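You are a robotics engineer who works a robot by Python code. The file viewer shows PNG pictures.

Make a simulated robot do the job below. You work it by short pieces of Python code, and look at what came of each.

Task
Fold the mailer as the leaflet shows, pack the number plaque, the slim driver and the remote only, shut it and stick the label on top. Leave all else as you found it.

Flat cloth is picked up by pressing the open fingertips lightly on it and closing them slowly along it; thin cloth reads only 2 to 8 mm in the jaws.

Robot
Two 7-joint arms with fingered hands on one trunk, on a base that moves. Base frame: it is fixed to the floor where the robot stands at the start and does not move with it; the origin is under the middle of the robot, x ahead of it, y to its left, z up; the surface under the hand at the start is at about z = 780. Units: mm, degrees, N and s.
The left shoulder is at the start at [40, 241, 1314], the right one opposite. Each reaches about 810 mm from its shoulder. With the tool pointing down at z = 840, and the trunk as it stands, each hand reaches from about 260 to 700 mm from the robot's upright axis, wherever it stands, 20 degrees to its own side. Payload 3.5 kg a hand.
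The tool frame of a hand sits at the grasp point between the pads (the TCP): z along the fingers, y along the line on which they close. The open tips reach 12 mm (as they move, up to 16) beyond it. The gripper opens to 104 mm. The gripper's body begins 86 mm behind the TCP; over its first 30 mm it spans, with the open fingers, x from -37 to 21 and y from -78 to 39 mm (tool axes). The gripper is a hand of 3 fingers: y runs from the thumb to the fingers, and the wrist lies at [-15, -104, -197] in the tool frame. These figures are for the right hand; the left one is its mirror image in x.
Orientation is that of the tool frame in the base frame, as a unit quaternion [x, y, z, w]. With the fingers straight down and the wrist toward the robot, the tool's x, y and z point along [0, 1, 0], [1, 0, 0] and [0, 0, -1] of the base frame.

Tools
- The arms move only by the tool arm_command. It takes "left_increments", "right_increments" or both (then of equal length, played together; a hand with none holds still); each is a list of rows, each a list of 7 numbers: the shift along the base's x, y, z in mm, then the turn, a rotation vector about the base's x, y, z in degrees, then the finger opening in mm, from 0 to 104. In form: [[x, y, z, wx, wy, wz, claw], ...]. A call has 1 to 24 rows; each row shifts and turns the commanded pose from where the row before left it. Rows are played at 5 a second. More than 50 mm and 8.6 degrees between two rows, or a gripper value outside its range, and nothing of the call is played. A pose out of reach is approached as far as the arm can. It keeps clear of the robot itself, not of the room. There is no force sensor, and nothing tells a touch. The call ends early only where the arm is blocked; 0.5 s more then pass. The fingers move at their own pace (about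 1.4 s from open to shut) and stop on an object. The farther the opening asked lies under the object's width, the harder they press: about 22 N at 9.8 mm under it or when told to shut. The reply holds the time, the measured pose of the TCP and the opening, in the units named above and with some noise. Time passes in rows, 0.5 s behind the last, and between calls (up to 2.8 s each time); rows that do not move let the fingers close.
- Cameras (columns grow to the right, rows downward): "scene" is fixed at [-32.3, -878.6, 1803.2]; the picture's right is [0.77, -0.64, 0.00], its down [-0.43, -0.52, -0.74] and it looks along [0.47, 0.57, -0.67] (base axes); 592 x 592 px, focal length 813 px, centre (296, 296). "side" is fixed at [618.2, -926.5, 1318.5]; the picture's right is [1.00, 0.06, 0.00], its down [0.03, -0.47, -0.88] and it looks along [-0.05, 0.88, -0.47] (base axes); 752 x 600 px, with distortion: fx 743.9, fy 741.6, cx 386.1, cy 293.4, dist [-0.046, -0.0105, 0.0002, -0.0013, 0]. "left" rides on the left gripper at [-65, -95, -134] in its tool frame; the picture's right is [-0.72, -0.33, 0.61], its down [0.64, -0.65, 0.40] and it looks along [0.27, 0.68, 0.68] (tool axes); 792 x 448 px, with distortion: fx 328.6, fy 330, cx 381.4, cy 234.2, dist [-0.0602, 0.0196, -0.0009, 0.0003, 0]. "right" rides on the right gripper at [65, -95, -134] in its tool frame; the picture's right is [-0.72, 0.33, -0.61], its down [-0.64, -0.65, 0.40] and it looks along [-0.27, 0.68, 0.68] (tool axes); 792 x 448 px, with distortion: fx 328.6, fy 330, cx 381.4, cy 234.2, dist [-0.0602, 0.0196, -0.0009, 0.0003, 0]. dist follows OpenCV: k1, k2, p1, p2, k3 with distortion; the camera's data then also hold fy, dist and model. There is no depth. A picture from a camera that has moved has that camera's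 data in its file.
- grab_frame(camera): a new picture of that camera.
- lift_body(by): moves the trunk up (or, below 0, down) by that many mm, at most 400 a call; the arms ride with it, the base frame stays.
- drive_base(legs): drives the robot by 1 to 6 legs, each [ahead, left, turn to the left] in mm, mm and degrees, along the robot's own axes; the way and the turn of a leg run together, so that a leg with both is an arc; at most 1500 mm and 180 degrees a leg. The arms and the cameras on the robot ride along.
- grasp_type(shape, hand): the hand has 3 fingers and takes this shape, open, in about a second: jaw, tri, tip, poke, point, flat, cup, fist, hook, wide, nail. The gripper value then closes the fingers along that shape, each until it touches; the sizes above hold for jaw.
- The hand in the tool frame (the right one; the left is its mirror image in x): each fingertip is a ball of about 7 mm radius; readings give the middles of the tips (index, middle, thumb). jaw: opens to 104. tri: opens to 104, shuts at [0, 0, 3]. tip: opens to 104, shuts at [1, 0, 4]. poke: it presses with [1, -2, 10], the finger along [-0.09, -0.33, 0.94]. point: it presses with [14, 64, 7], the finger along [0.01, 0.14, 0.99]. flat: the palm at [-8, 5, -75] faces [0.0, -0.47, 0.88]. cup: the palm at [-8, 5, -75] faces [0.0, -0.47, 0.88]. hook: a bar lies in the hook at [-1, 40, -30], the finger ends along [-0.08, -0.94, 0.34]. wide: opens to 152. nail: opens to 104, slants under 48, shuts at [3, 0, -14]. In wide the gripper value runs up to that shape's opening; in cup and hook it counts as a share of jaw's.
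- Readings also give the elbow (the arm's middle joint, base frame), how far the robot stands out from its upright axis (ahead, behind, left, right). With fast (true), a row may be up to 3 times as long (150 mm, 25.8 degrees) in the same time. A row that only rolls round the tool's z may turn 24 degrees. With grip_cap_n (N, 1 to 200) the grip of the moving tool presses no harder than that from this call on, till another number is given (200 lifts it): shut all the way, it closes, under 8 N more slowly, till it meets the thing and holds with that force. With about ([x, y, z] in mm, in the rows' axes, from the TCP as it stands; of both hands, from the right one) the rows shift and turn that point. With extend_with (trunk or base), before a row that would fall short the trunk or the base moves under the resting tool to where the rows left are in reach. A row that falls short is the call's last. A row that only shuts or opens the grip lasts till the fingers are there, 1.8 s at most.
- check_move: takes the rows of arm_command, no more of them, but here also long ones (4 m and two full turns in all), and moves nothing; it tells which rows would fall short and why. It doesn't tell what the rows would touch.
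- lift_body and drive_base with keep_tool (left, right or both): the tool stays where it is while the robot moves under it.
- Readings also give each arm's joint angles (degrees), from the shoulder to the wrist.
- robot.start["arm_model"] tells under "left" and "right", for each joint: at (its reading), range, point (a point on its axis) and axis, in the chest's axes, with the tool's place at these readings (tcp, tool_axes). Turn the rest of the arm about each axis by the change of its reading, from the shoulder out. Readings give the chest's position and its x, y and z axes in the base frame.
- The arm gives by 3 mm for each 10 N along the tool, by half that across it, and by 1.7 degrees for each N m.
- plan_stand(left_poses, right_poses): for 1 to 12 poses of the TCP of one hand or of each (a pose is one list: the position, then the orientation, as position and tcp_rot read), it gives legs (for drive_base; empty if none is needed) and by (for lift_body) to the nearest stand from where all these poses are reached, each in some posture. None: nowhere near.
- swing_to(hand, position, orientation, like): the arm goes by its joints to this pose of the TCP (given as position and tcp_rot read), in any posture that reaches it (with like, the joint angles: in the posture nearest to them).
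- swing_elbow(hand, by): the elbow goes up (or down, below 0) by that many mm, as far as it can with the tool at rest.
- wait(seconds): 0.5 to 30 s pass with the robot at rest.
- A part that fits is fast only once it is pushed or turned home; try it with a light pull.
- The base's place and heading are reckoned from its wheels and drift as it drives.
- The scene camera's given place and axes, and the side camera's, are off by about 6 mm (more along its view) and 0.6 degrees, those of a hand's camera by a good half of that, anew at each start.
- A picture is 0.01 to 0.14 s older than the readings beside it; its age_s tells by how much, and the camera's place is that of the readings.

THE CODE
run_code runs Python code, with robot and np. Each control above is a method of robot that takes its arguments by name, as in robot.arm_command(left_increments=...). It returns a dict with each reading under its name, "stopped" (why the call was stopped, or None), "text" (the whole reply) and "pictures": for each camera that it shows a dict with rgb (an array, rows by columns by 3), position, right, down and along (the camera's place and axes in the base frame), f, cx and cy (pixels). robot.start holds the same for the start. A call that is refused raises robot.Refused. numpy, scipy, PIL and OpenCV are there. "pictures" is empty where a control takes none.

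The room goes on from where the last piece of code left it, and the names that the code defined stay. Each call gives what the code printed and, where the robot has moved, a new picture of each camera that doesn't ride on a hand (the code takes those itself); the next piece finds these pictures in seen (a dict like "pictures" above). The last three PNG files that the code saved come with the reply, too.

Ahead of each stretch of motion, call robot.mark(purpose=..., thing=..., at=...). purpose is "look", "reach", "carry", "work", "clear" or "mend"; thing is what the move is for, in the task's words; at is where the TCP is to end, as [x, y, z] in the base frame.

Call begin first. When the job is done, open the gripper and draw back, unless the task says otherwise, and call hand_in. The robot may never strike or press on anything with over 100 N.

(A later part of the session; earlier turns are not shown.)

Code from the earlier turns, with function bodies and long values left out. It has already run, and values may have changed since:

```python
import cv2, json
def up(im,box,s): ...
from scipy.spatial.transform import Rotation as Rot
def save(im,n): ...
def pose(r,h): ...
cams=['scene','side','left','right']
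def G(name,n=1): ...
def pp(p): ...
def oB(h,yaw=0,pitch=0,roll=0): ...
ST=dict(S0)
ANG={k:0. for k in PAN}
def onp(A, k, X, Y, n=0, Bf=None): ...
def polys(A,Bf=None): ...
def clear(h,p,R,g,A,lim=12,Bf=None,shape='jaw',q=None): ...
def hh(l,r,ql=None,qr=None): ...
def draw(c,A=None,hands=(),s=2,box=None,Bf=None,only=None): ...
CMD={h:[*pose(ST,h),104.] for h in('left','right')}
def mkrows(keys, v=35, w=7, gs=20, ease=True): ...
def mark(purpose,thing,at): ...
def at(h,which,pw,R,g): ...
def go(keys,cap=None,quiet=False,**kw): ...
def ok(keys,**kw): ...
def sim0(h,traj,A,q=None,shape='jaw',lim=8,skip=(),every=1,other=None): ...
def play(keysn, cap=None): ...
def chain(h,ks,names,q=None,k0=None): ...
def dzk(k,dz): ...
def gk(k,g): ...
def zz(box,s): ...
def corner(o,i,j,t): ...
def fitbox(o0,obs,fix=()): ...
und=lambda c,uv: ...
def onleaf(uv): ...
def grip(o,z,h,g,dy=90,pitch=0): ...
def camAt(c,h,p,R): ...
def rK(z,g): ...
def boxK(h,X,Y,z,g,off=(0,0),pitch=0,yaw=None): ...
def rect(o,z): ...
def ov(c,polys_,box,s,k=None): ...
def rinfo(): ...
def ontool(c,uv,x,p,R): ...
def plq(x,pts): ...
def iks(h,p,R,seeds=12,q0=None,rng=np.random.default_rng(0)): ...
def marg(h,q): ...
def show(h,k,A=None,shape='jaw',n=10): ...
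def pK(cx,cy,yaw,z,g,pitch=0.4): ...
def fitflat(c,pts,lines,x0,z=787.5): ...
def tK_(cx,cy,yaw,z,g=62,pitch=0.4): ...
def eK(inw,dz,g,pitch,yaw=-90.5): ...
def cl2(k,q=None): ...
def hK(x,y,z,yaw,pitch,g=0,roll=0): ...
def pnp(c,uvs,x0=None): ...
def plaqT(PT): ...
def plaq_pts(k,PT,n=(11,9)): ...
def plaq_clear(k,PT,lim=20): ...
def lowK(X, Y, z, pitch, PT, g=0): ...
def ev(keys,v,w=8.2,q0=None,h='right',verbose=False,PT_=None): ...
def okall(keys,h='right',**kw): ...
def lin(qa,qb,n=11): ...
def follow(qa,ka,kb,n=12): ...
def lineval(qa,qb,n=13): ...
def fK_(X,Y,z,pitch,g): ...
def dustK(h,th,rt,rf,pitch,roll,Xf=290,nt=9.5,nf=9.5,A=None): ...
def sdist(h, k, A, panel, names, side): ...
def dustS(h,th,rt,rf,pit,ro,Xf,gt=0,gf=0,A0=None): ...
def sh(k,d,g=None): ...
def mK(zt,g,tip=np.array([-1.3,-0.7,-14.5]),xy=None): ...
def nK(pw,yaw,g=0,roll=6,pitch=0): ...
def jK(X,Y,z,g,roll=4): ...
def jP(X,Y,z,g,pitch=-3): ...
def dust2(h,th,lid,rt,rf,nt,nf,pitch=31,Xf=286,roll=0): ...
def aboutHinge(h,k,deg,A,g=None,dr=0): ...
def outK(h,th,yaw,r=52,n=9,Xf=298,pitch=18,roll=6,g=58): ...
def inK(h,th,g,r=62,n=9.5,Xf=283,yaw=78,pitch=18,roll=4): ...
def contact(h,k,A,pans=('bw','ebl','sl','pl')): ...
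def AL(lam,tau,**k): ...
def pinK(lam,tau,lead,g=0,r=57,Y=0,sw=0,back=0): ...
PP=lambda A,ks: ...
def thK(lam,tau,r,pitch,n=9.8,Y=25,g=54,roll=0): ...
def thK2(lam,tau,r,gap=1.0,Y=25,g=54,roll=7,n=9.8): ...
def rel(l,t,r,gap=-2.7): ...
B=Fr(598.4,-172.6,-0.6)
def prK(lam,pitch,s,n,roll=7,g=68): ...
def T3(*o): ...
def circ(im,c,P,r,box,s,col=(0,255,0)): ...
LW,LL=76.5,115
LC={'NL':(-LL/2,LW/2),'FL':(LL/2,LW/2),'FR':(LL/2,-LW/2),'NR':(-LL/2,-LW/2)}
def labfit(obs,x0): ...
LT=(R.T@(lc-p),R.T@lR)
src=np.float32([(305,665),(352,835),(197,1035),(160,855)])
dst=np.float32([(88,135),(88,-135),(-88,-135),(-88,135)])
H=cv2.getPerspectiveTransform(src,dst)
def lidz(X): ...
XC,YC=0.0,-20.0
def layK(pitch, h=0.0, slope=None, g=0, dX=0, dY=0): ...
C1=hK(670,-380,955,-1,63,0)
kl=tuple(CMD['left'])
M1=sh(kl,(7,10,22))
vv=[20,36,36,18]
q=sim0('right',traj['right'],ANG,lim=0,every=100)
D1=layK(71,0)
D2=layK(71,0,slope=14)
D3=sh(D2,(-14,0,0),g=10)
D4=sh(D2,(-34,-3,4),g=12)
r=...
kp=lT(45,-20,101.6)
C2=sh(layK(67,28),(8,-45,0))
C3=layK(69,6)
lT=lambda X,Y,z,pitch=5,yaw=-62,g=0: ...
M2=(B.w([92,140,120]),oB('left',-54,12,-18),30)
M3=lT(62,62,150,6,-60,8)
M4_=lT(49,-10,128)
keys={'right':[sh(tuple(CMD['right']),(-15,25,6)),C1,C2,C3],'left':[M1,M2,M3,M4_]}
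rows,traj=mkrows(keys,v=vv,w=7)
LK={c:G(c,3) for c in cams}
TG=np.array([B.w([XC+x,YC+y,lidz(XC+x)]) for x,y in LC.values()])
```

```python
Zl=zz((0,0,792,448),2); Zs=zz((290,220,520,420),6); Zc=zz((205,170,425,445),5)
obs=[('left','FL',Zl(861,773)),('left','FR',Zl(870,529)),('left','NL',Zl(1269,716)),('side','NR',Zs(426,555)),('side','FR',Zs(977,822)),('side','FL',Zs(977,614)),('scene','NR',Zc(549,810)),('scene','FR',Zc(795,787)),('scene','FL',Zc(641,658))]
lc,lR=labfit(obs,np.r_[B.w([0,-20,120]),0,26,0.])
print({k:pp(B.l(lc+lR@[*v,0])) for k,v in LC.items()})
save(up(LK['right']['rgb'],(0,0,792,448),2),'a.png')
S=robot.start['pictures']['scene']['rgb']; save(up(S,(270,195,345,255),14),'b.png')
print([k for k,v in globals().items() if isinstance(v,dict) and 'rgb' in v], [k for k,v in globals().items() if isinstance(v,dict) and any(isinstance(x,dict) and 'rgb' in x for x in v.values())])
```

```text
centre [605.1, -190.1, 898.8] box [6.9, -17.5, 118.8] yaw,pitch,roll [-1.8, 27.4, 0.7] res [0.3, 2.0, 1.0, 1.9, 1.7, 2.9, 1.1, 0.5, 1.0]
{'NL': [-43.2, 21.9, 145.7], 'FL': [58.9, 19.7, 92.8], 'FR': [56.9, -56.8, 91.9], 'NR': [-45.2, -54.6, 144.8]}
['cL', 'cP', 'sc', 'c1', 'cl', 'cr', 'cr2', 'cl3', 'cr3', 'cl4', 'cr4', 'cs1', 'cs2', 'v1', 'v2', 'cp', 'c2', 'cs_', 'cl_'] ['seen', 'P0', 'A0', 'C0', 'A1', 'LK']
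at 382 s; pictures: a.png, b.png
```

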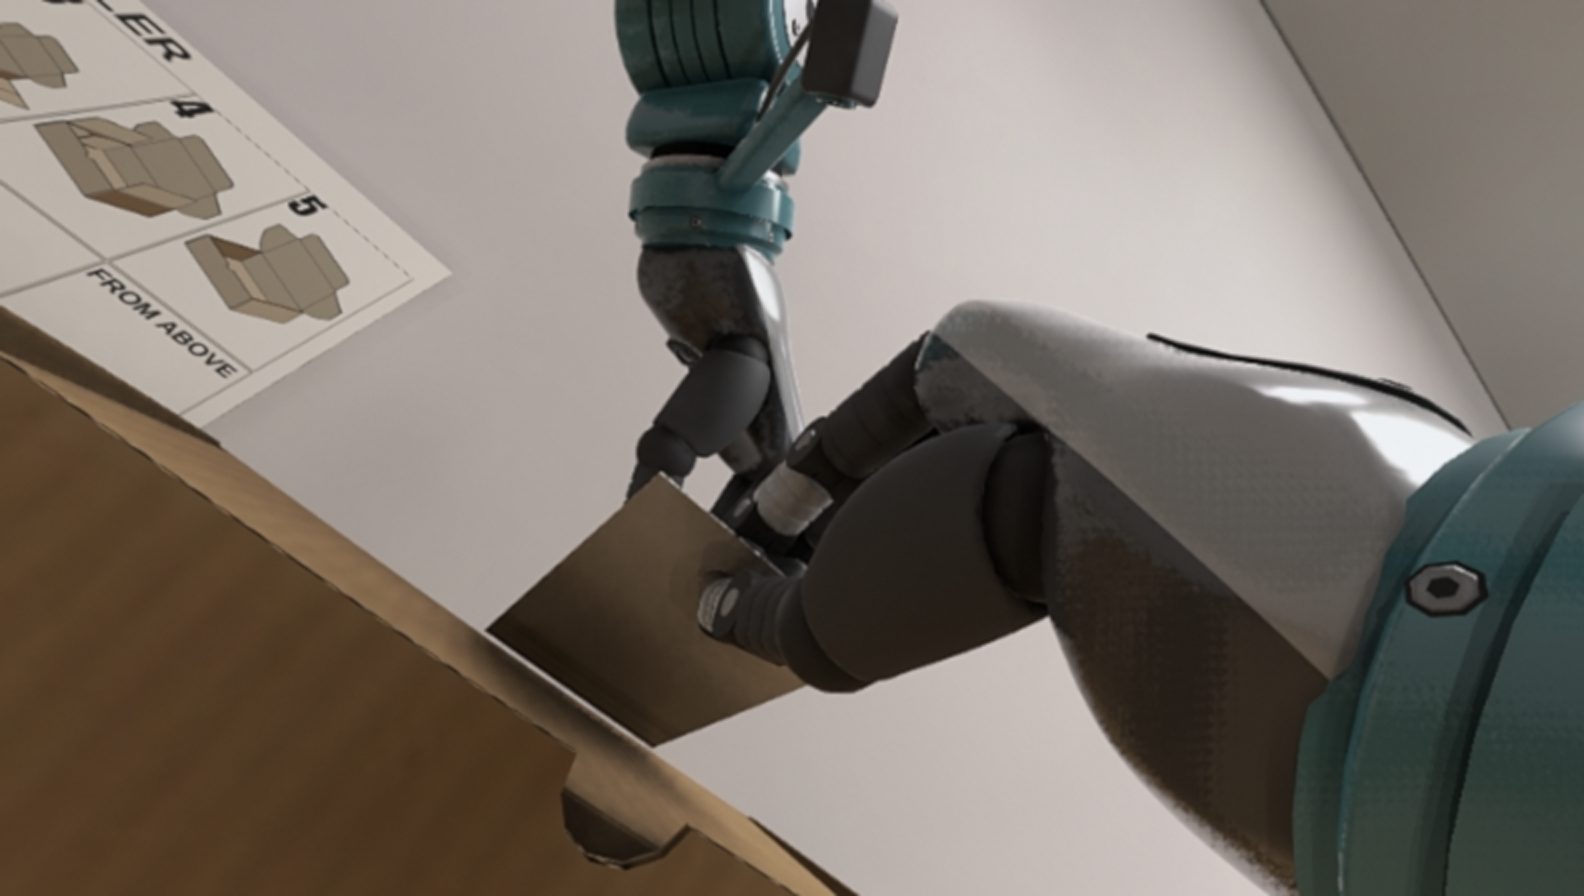

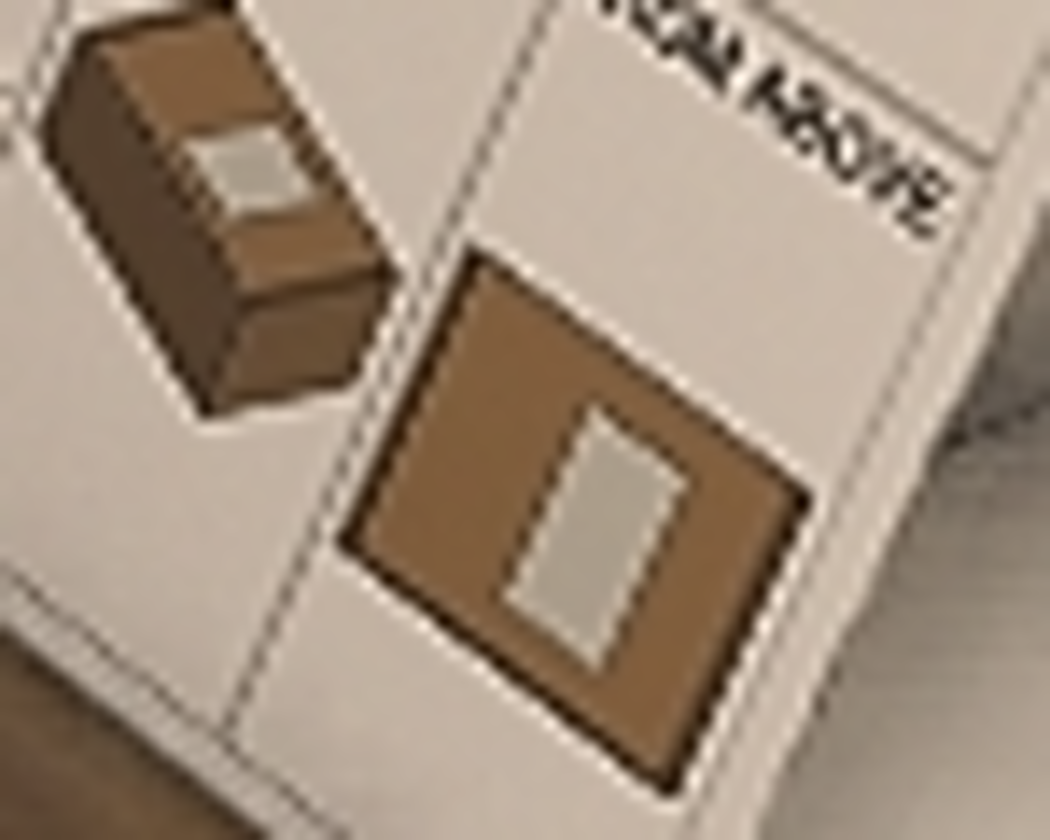

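```python
p,R=pose(ST,'right'); LT=(CMD['right'][1].T@(lc-CMD['right'][0]),CMD['right'][1].T@lR)
YC=-19.5
D1=layK(69,0); D2=layK(69.5,0,slope=15.5)
print(pp(B.l(D1[0])),pp(B.l(D2[0])),clear('right',*D2,ANG,lim=12))
kl=tuple(CMD['left']); N1=sh(kl,(0,1,-8)); N2=sh(kl,(0,1,-24)); N3=sh(kl,(0,1,-29.5))
keys={'right':[D1,D2,D2],'left':[N1,N2,N3]}
mark('work','label',D2[0])
if ok(keys,v=[6,6,3],w=3): go(keys,v=[6,6,3],w=3,cap=4)
LK={c:G(c,3) for c in cams}
TG=np.array([B.w([XC+x,YC+y,lidz(XC+x)]) for x,y in LC.values()])
save(ov(LK['left'],[TG],(330,130,792,448),3),'a.png'); save(ov(LK['side'],[TG],(290,250,520,420),6),'b.png'); save(ov(LK['right'],[],(200,170,480,448),4,.7),'c.png')
```

```text
[-34.0, -20.9, 135.4] [-41.4, -20.9, 116.6] {'fw:thumb': 8.9}
t 383.9 8 rows
left: box [52.1, -17.0, 104.0] err [-0.6, -1.1, 1.8] rot [-0.0, -0.2, 0.3] g 0.3 q [70, 12, -58, 74, 65, -62, -15] tips [[47.5, -24.7, 100.4], [63.0, -14.0, 101.3], [50.9, -13.1, 101.6]]
right: box [-40.4, -21.3, 115.3] err [1.0, -0.4, -1.3] rot [-0.3, 0.3, 0.2] g 1.7 q [55, 19, -103, 104, -64, -98, 100] tips [[-35.2, -15.5, 118.7], [-35.4, -32.8, 119.5], [-41.2, -21.3, 108.1]]
at 387 s; pictures: scene, side, a.png, b.png, c.png
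```

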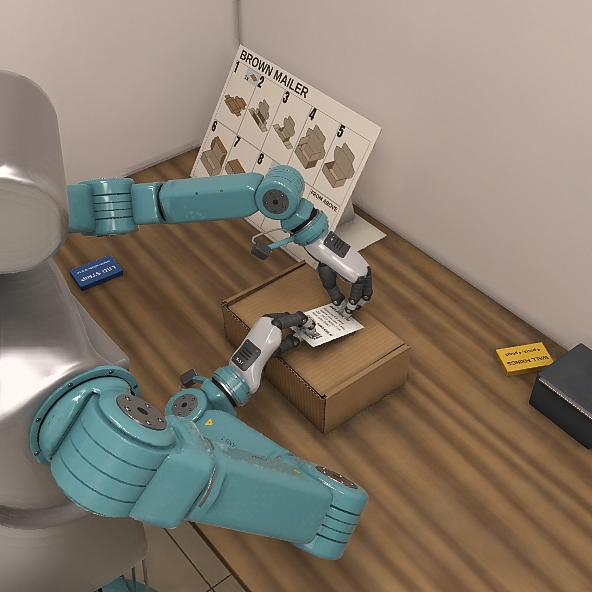

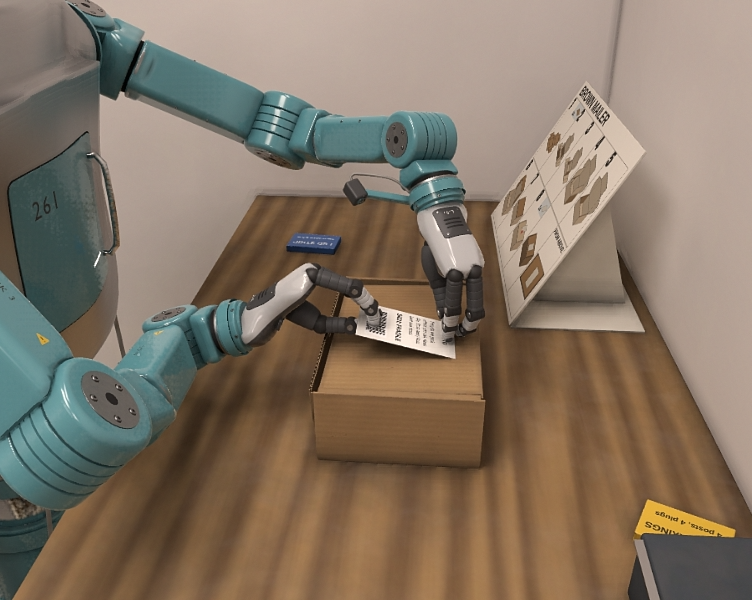

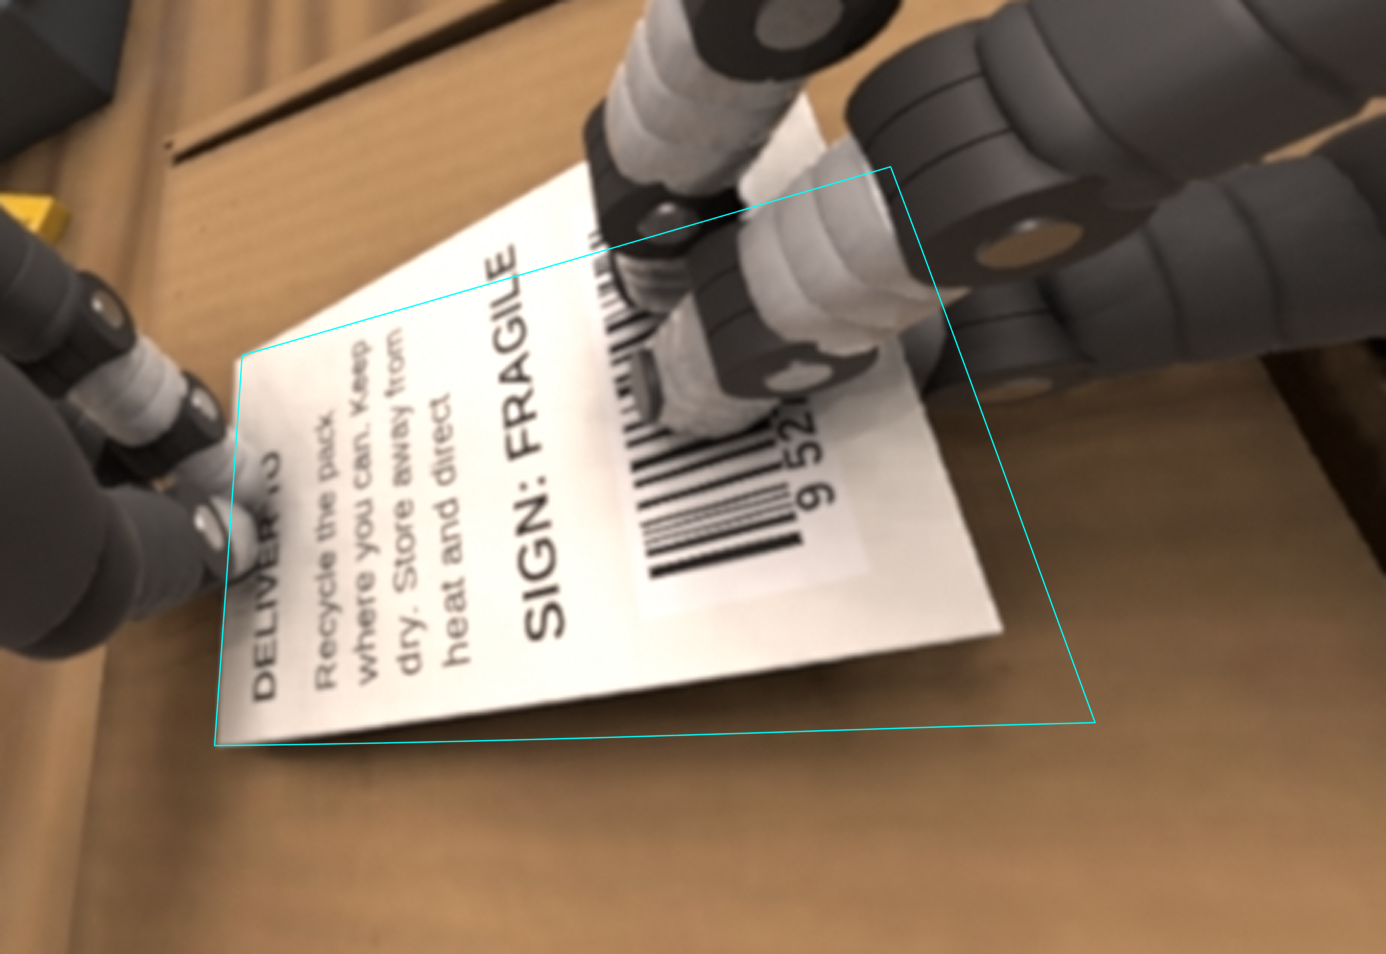

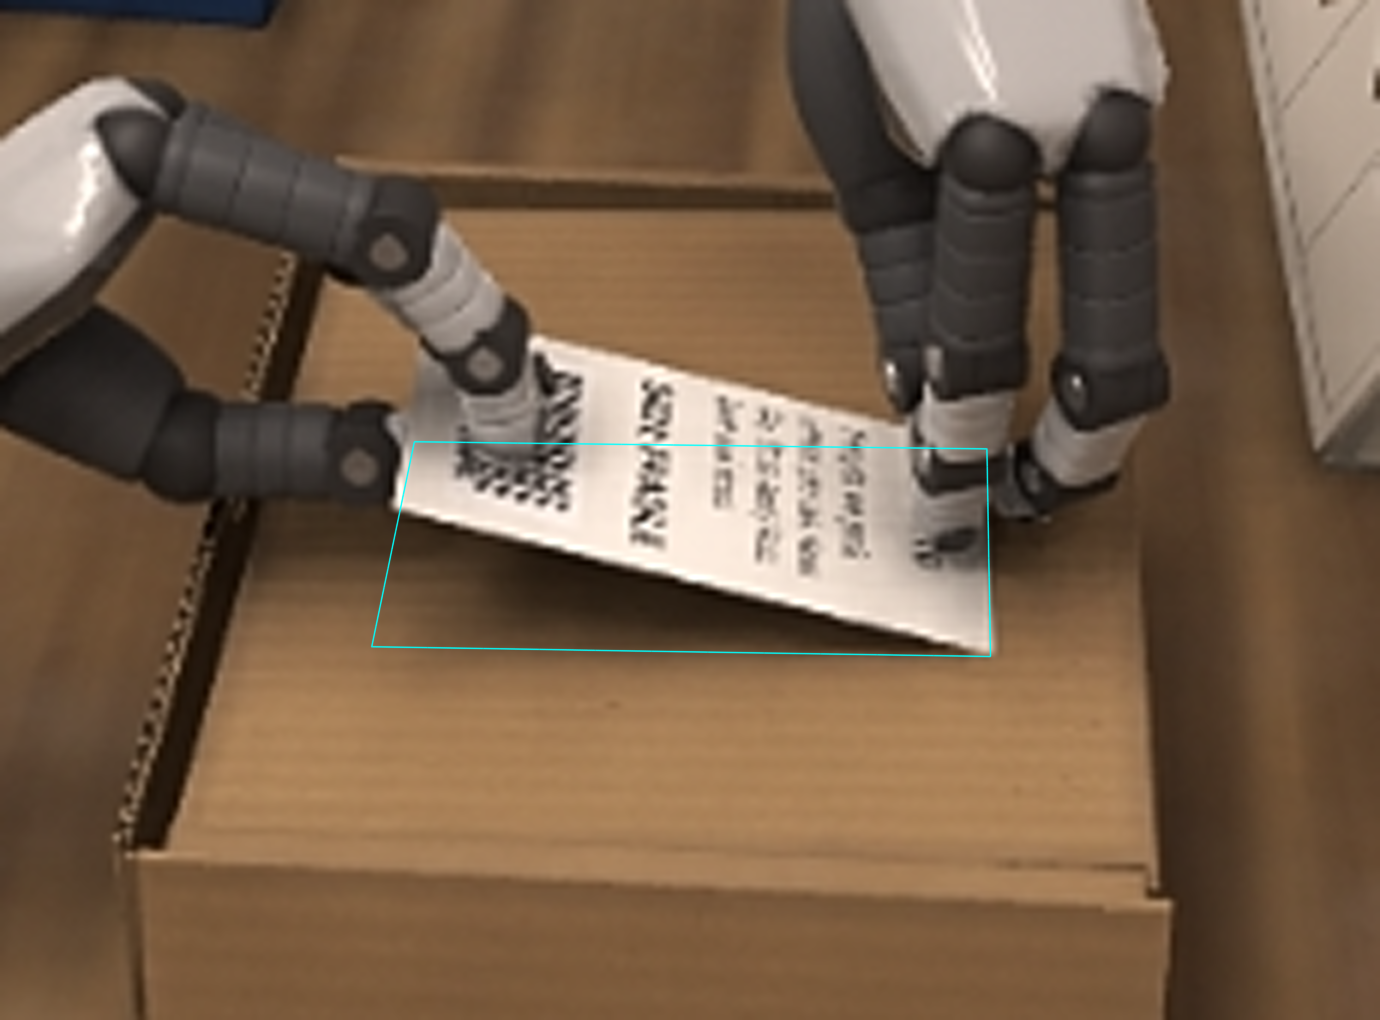

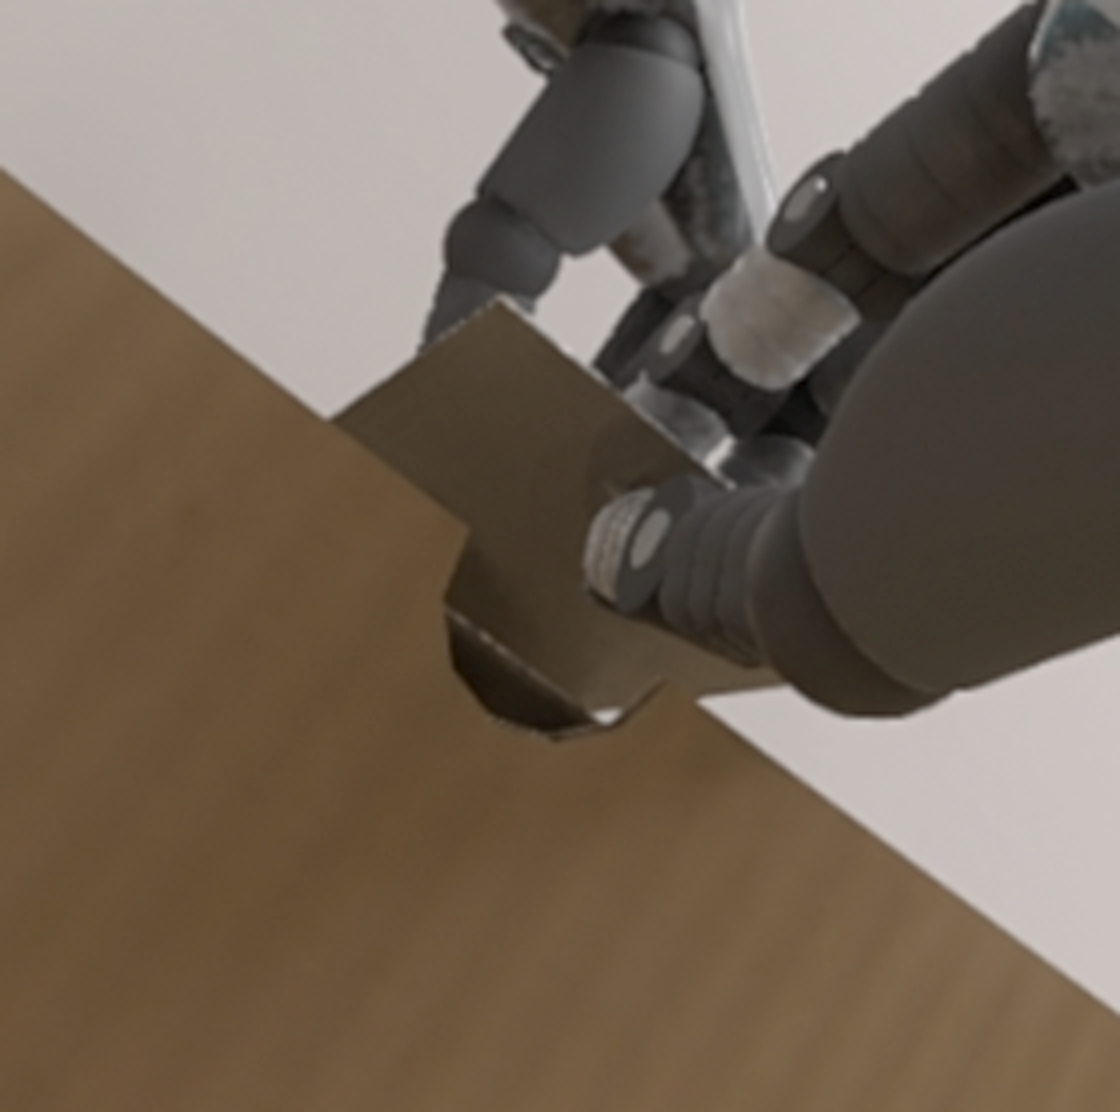

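```python
kr=tuple(CMD['right']); kl=tuple(CMD['left'])
E1=sh(kr,(0,0,0),g=11); E2=sh(kr,(-14,0,-1),g=11); E3=sh(kr,(-29,0,1),g=12)
F1=sh(kl,(0,0,-0.9)); F2=sh(kl,(0,0,-1.4)); F3=sh(kl,(0,0,-2.8))
print([clear('right',*k,ANG,lim=8) for k in(E1,E2,E3)])
mark('clear','label',E3[0])
play({'right':[(E1,2),(E2,3),(E3,3)],'left':[(F1,2),(F2,3),(F3,3)]})
LK={c:G(c,3) for c in cams}
save(ov(LK['left'],[TG],(330,130,792,448),3),'a.png'); save(ov(LK['side'],[TG],(290,250,520,420),6),'b.png'); save(ov(LK['scene'],[TG],(215,250,425,440),6),'c.png')
```

```text
[{'fw:thumb': 6.8, 'lid:thumb': 7.8}, {'fw:thumb': 6.4, 'lid:thumb': 7.2}, {'fw:thumb': 4.6}]
t 389.9
left: box [50.7, -17.7, 103.0] err [-2.0, -1.8, 3.6] rot [-0.1, -0.2, 0.3] g 0.3 q [70, 12, -58, 74, 65, -62, -15] tips [[46.1, -25.4, 99.4], [61.2, -13.6, 99.1], [49.5, -13.9, 100.6]]
right: box [-68.5, -20.9, 117.3] err [1.9, -0.0, -0.3] rot [0.1, -0.1, -0.1] g 11.9 q [50, 20, -101, 108, -70, -99, 96] tips [[-60.1, -14.6, 127.3], [-60.1, -32.1, 127.8], [-69.8, -21.8, 103.8]]
at 390 s; pictures: scene, side, a.png, b.png, c.png
```

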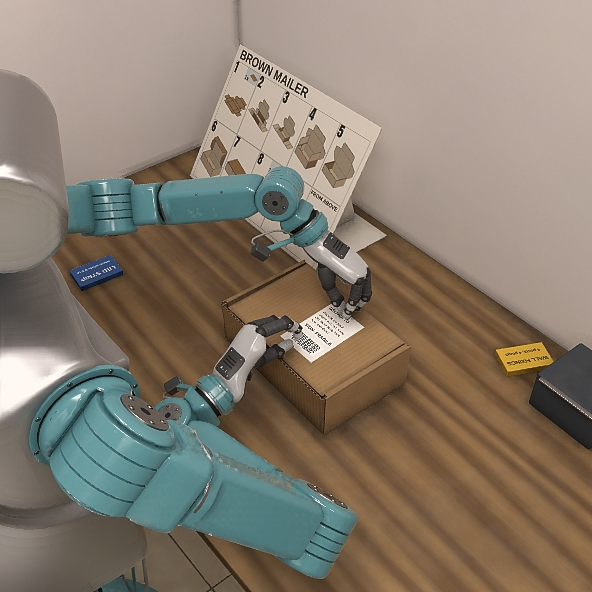

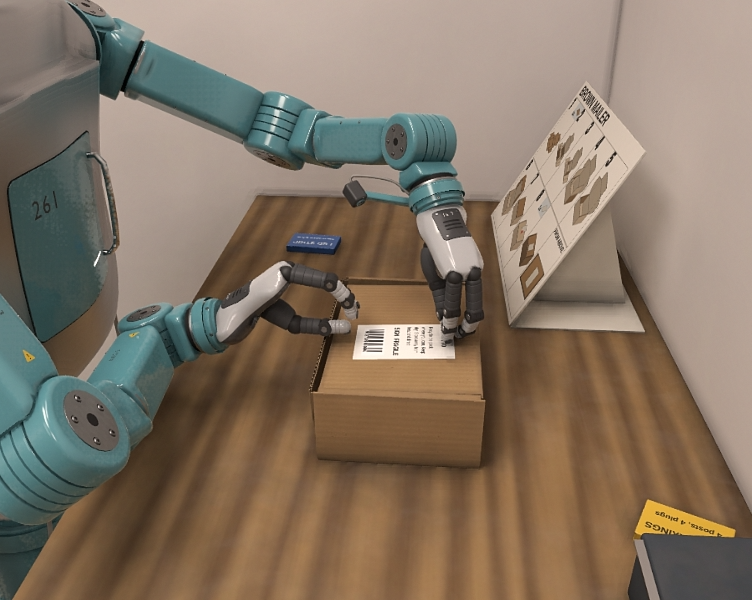

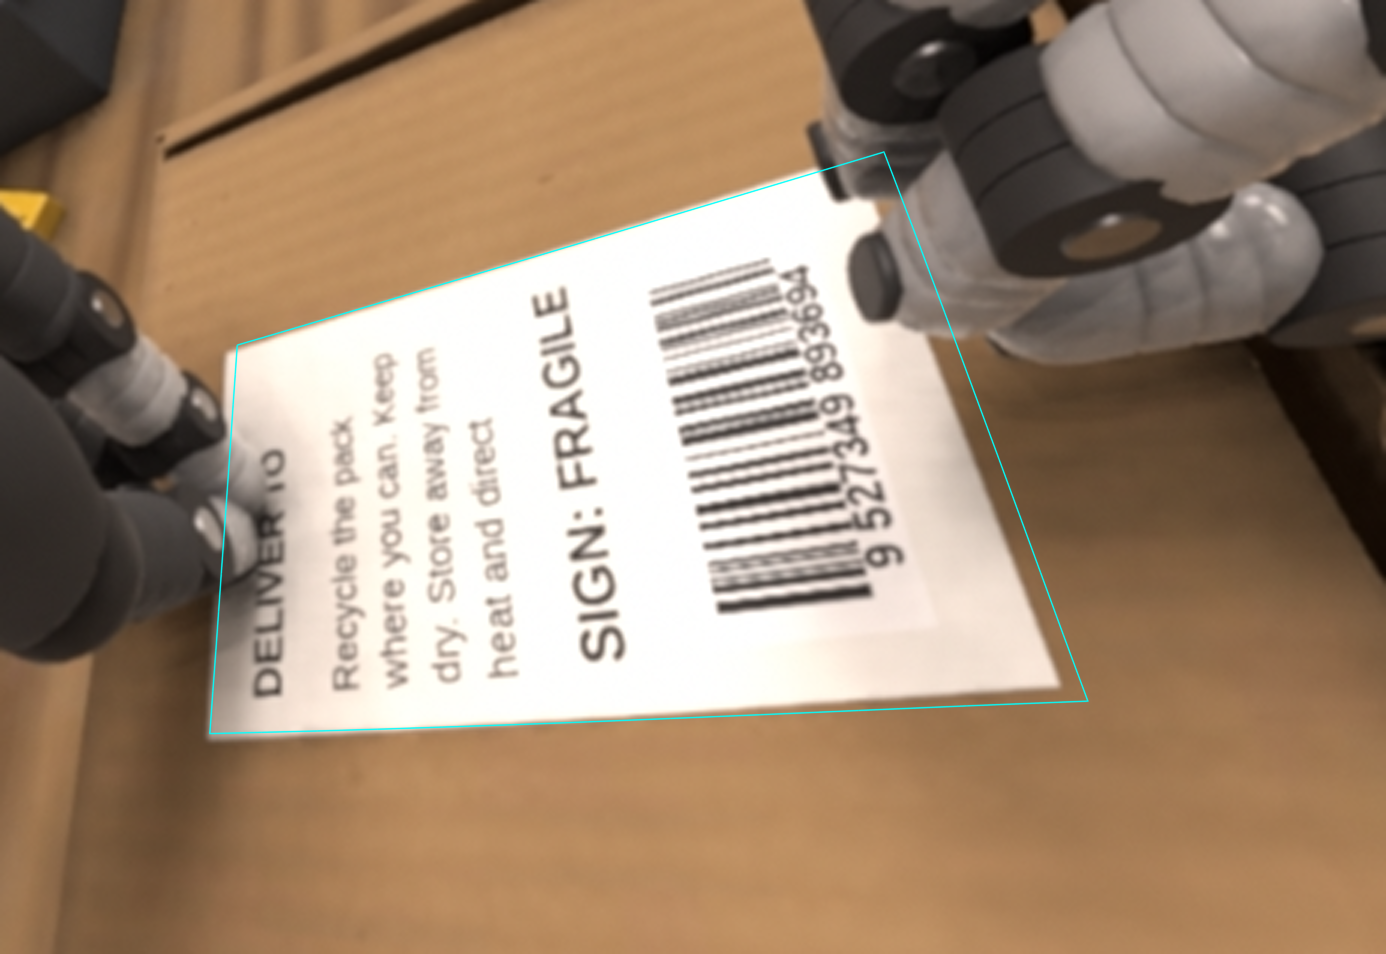

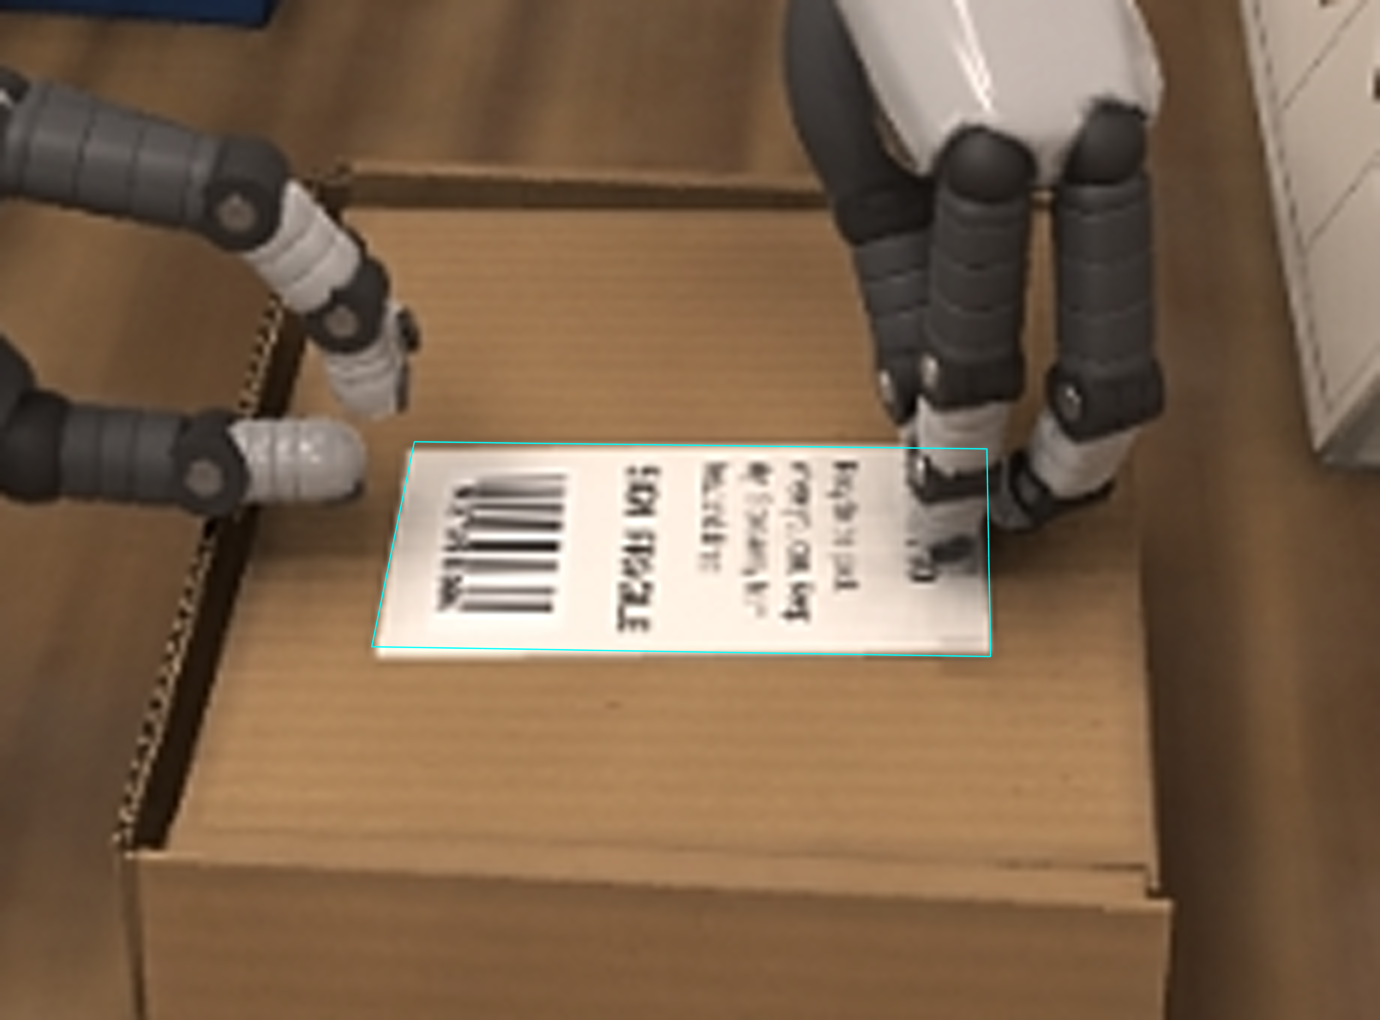

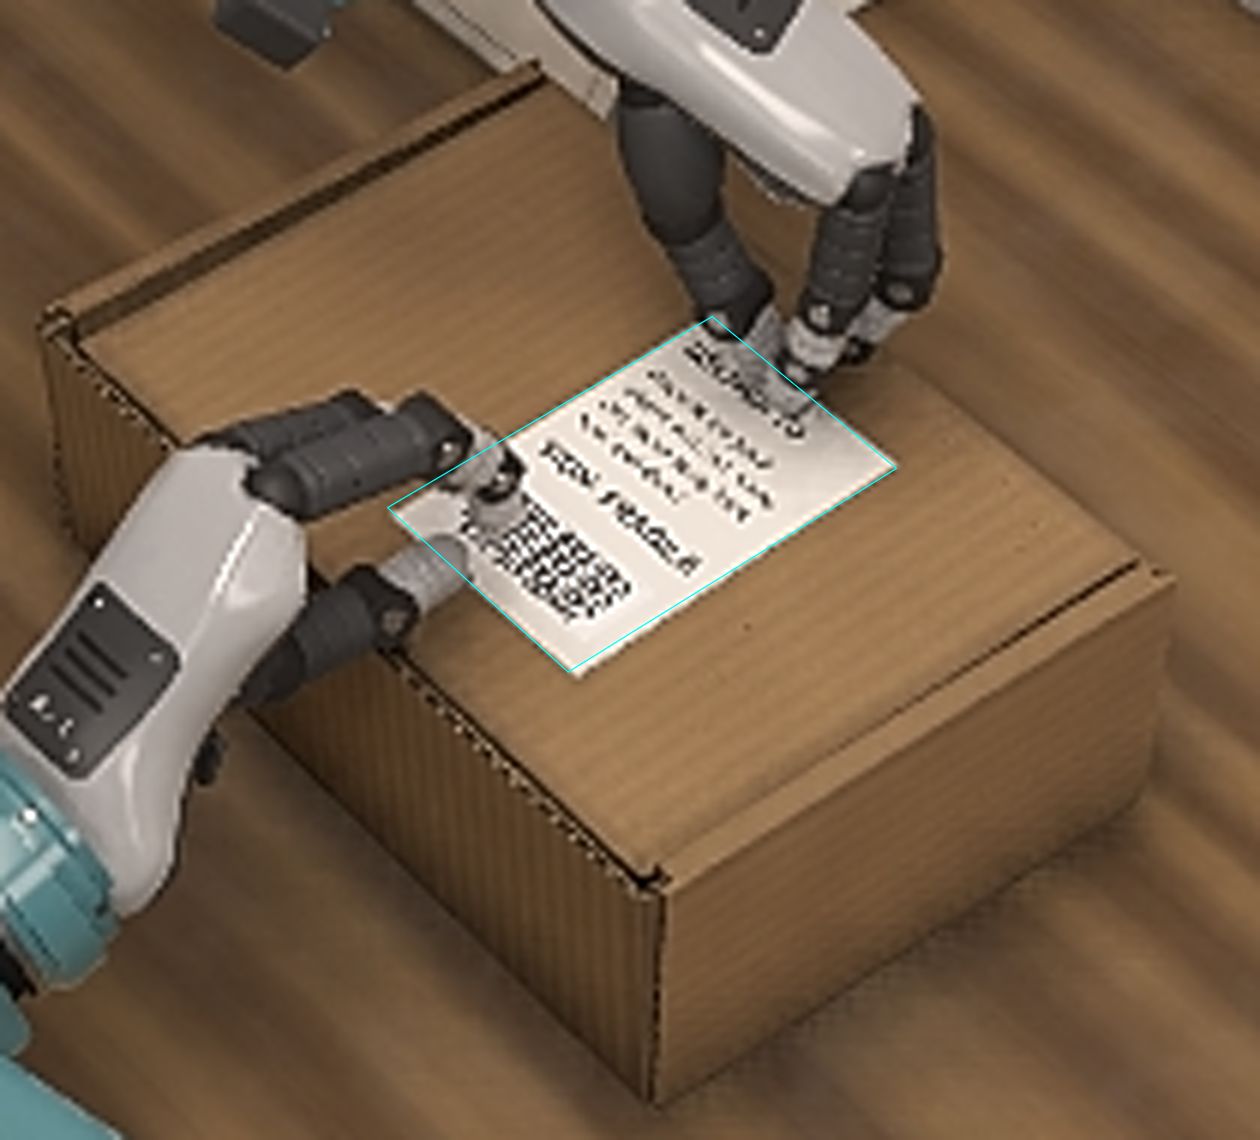

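```python
kr=tuple(CMD['right']); kl=tuple(CMD['left'])
E4=sh(kr,(-3,-22,12),g=16); E5=(B.w([-62,-140,165]),oB('right',0,56),50); E6=hK(590,-430,975,0,42,104)
sl=np.tan(np.radians(1.8))
def stK(dX,dY=0,dz=0): return sh(kl,(dX,dY,dX*sl-1.6+dz))
keys={'right':[E4,E5,E6],'left':[stK(0),stK(-6),stK(-12)]}
vv=[14,32,36]
rows,traj=mkrows(keys,v=vv,w=7); print(len(rows['right']))
sim0('right',traj['right'],ANG,lim=15,other=traj['left'])
```

```text
10
1 [-72, -26, 121] [50, 21, -101, 110, -70, -99, 95] 0 elb [326, -488, 932] {'chest': (27, 'wrist')} {'fw:thumb': 7.5, 'lid:thumb': 12.3, 'tuck:thumb': 13.9} 
2 [-73, -38, 127] [50, 24, -101, 113, -70, -99, 95] 0 elb [325, -501, 937] {'chest': (24, 'wrist')} {'fw:thumb': 13.2} 
3 [-73, -57, 136] [51, 27, -101, 117, -69, -99, 94] 0 elb [324, -520, 945] {'chest': (22, 'wrist')} {} 
4 [-70, -86, 147] [52, 34, -99, 125, -63, -98, 93] 0 elb [321, -549, 961] {'chest': (19, 'wrist')} {} 
5 [-66, -118, 158] [55, 41, -97, 132, -55, -96, 92] 0 elb [315, -582, 982] {'chest': (18, 'wrist')} {} 
6 [-60, -149, 168] [57, 48, -94, 138, -47, -93, 92] 0 elb [305, -612, 1007] {'chest': (25, 'wrist')} {} 
7 [-50, -178, 176] [60, 56, -92, 141, -39, -88, 94] 0 elb [292, -639, 1035] {} {} 
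8 [-36, -208, 184] [64, 63, -89, 141, -30, -81, 95] 0 elb [276, -662, 1065] {} {} 
9 [-18, -239, 191] [68, 69, -86, 140, -20, -72, 95] 0 elb [258, -679, 1091] {} {} 
10 [-6, -257, 195] [71, 73, -85, 137, -14, -66, 95] 0 elb [247, -686, 1105] {} {}
at 390 s; pictures: none, as the robot has not moved
```

```python
E4=sh(kr,(2,-22,13),g=16); E5=(B.w([-35,-140,160]),oB('right',0,56),50); E6=hK(645,-455,955,0,42,104)
keys={'right':[E4,E5,E6],'left':[stK(0),stK(-6),stK(-12)]}
rows,traj=mkrows(keys,v=vv,w=7); print(len(rows['right']))
qq=sim0('right',traj['right'],ANG,lim=15,other=traj['left'],every=2)
mark('work','label',keys['left'][-1][0])
if qq[1]<72 and ok(keys,v=vv,w=7): go(keys,v=vv,w=7)
LK={c:G(c,3) for c in cams}
save(ov(LK['left'],[TG],(330,130,792,448),3),'a.png'); save(ov(LK['side'],[TG],(290,250,520,420),6),'b.png'); save(ov(LK['scene'],[TG],(215,250,425,440),6),'c.png')
```

```text
11
1 [-70, -26, 121] [50, 21, -101, 109, -70, -99, 95] 0 elb [326, -488, 933] {'chest': (29, 'wrist')} {'fw:thumb': 8.3, 'lid:thumb': 12.8, 'tuck:thumb': 14.9} 
3 [-66, -57, 136] [52, 27, -100, 116, -68, -98, 95] 0 elb [326, -520, 947] {'chest': (29, 'wrist')} {} 
5 [-45, -116, 155] [56, 40, -95, 129, -53, -93, 94] 0 elb [321, -578, 985] {'chest': (38, 'wrist')} {} 
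7 [-18, -175, 166] [61, 53, -91, 134, -38, -84, 96] 0 elb [303, -630, 1033] {} {} 
9 [16, -234, 173] [67, 64, -87, 131, -24, -69, 98] 0 elb [277, -665, 1077] {} {} 
11 [50, -282, 175] [72, 69, -85, 123, -15, -55, 97] 0 elb [262, -679, 1100] {} {} 
t 392.6 11 rows
left: box [41.8, -16.8, 102.4] err [1.1, -1.0, 5.0] rot [-0.1, -0.3, 0.2] g 0.3 q [69, 14, -58, 77, 64, -62, -13] tips [[37.2, -24.5, 98.8], [53.2, -15.6, 99.4], [41.7, -14.1, 99.8]]
right: box [50.5, -281.7, 174.8] err [0.9, 0.2, -0.2] rot [0.1, 0.2, -0.0] g 92.1 q [71, 69, -84, 123, -15, -55, 97] tips [[91.4, -275.3, 205.0], [92.4, -292.3, 205.5], [13.1, -281.7, 137.8]]
at 393 s; pictures: scene, side, a.png, b.png, c.png
```

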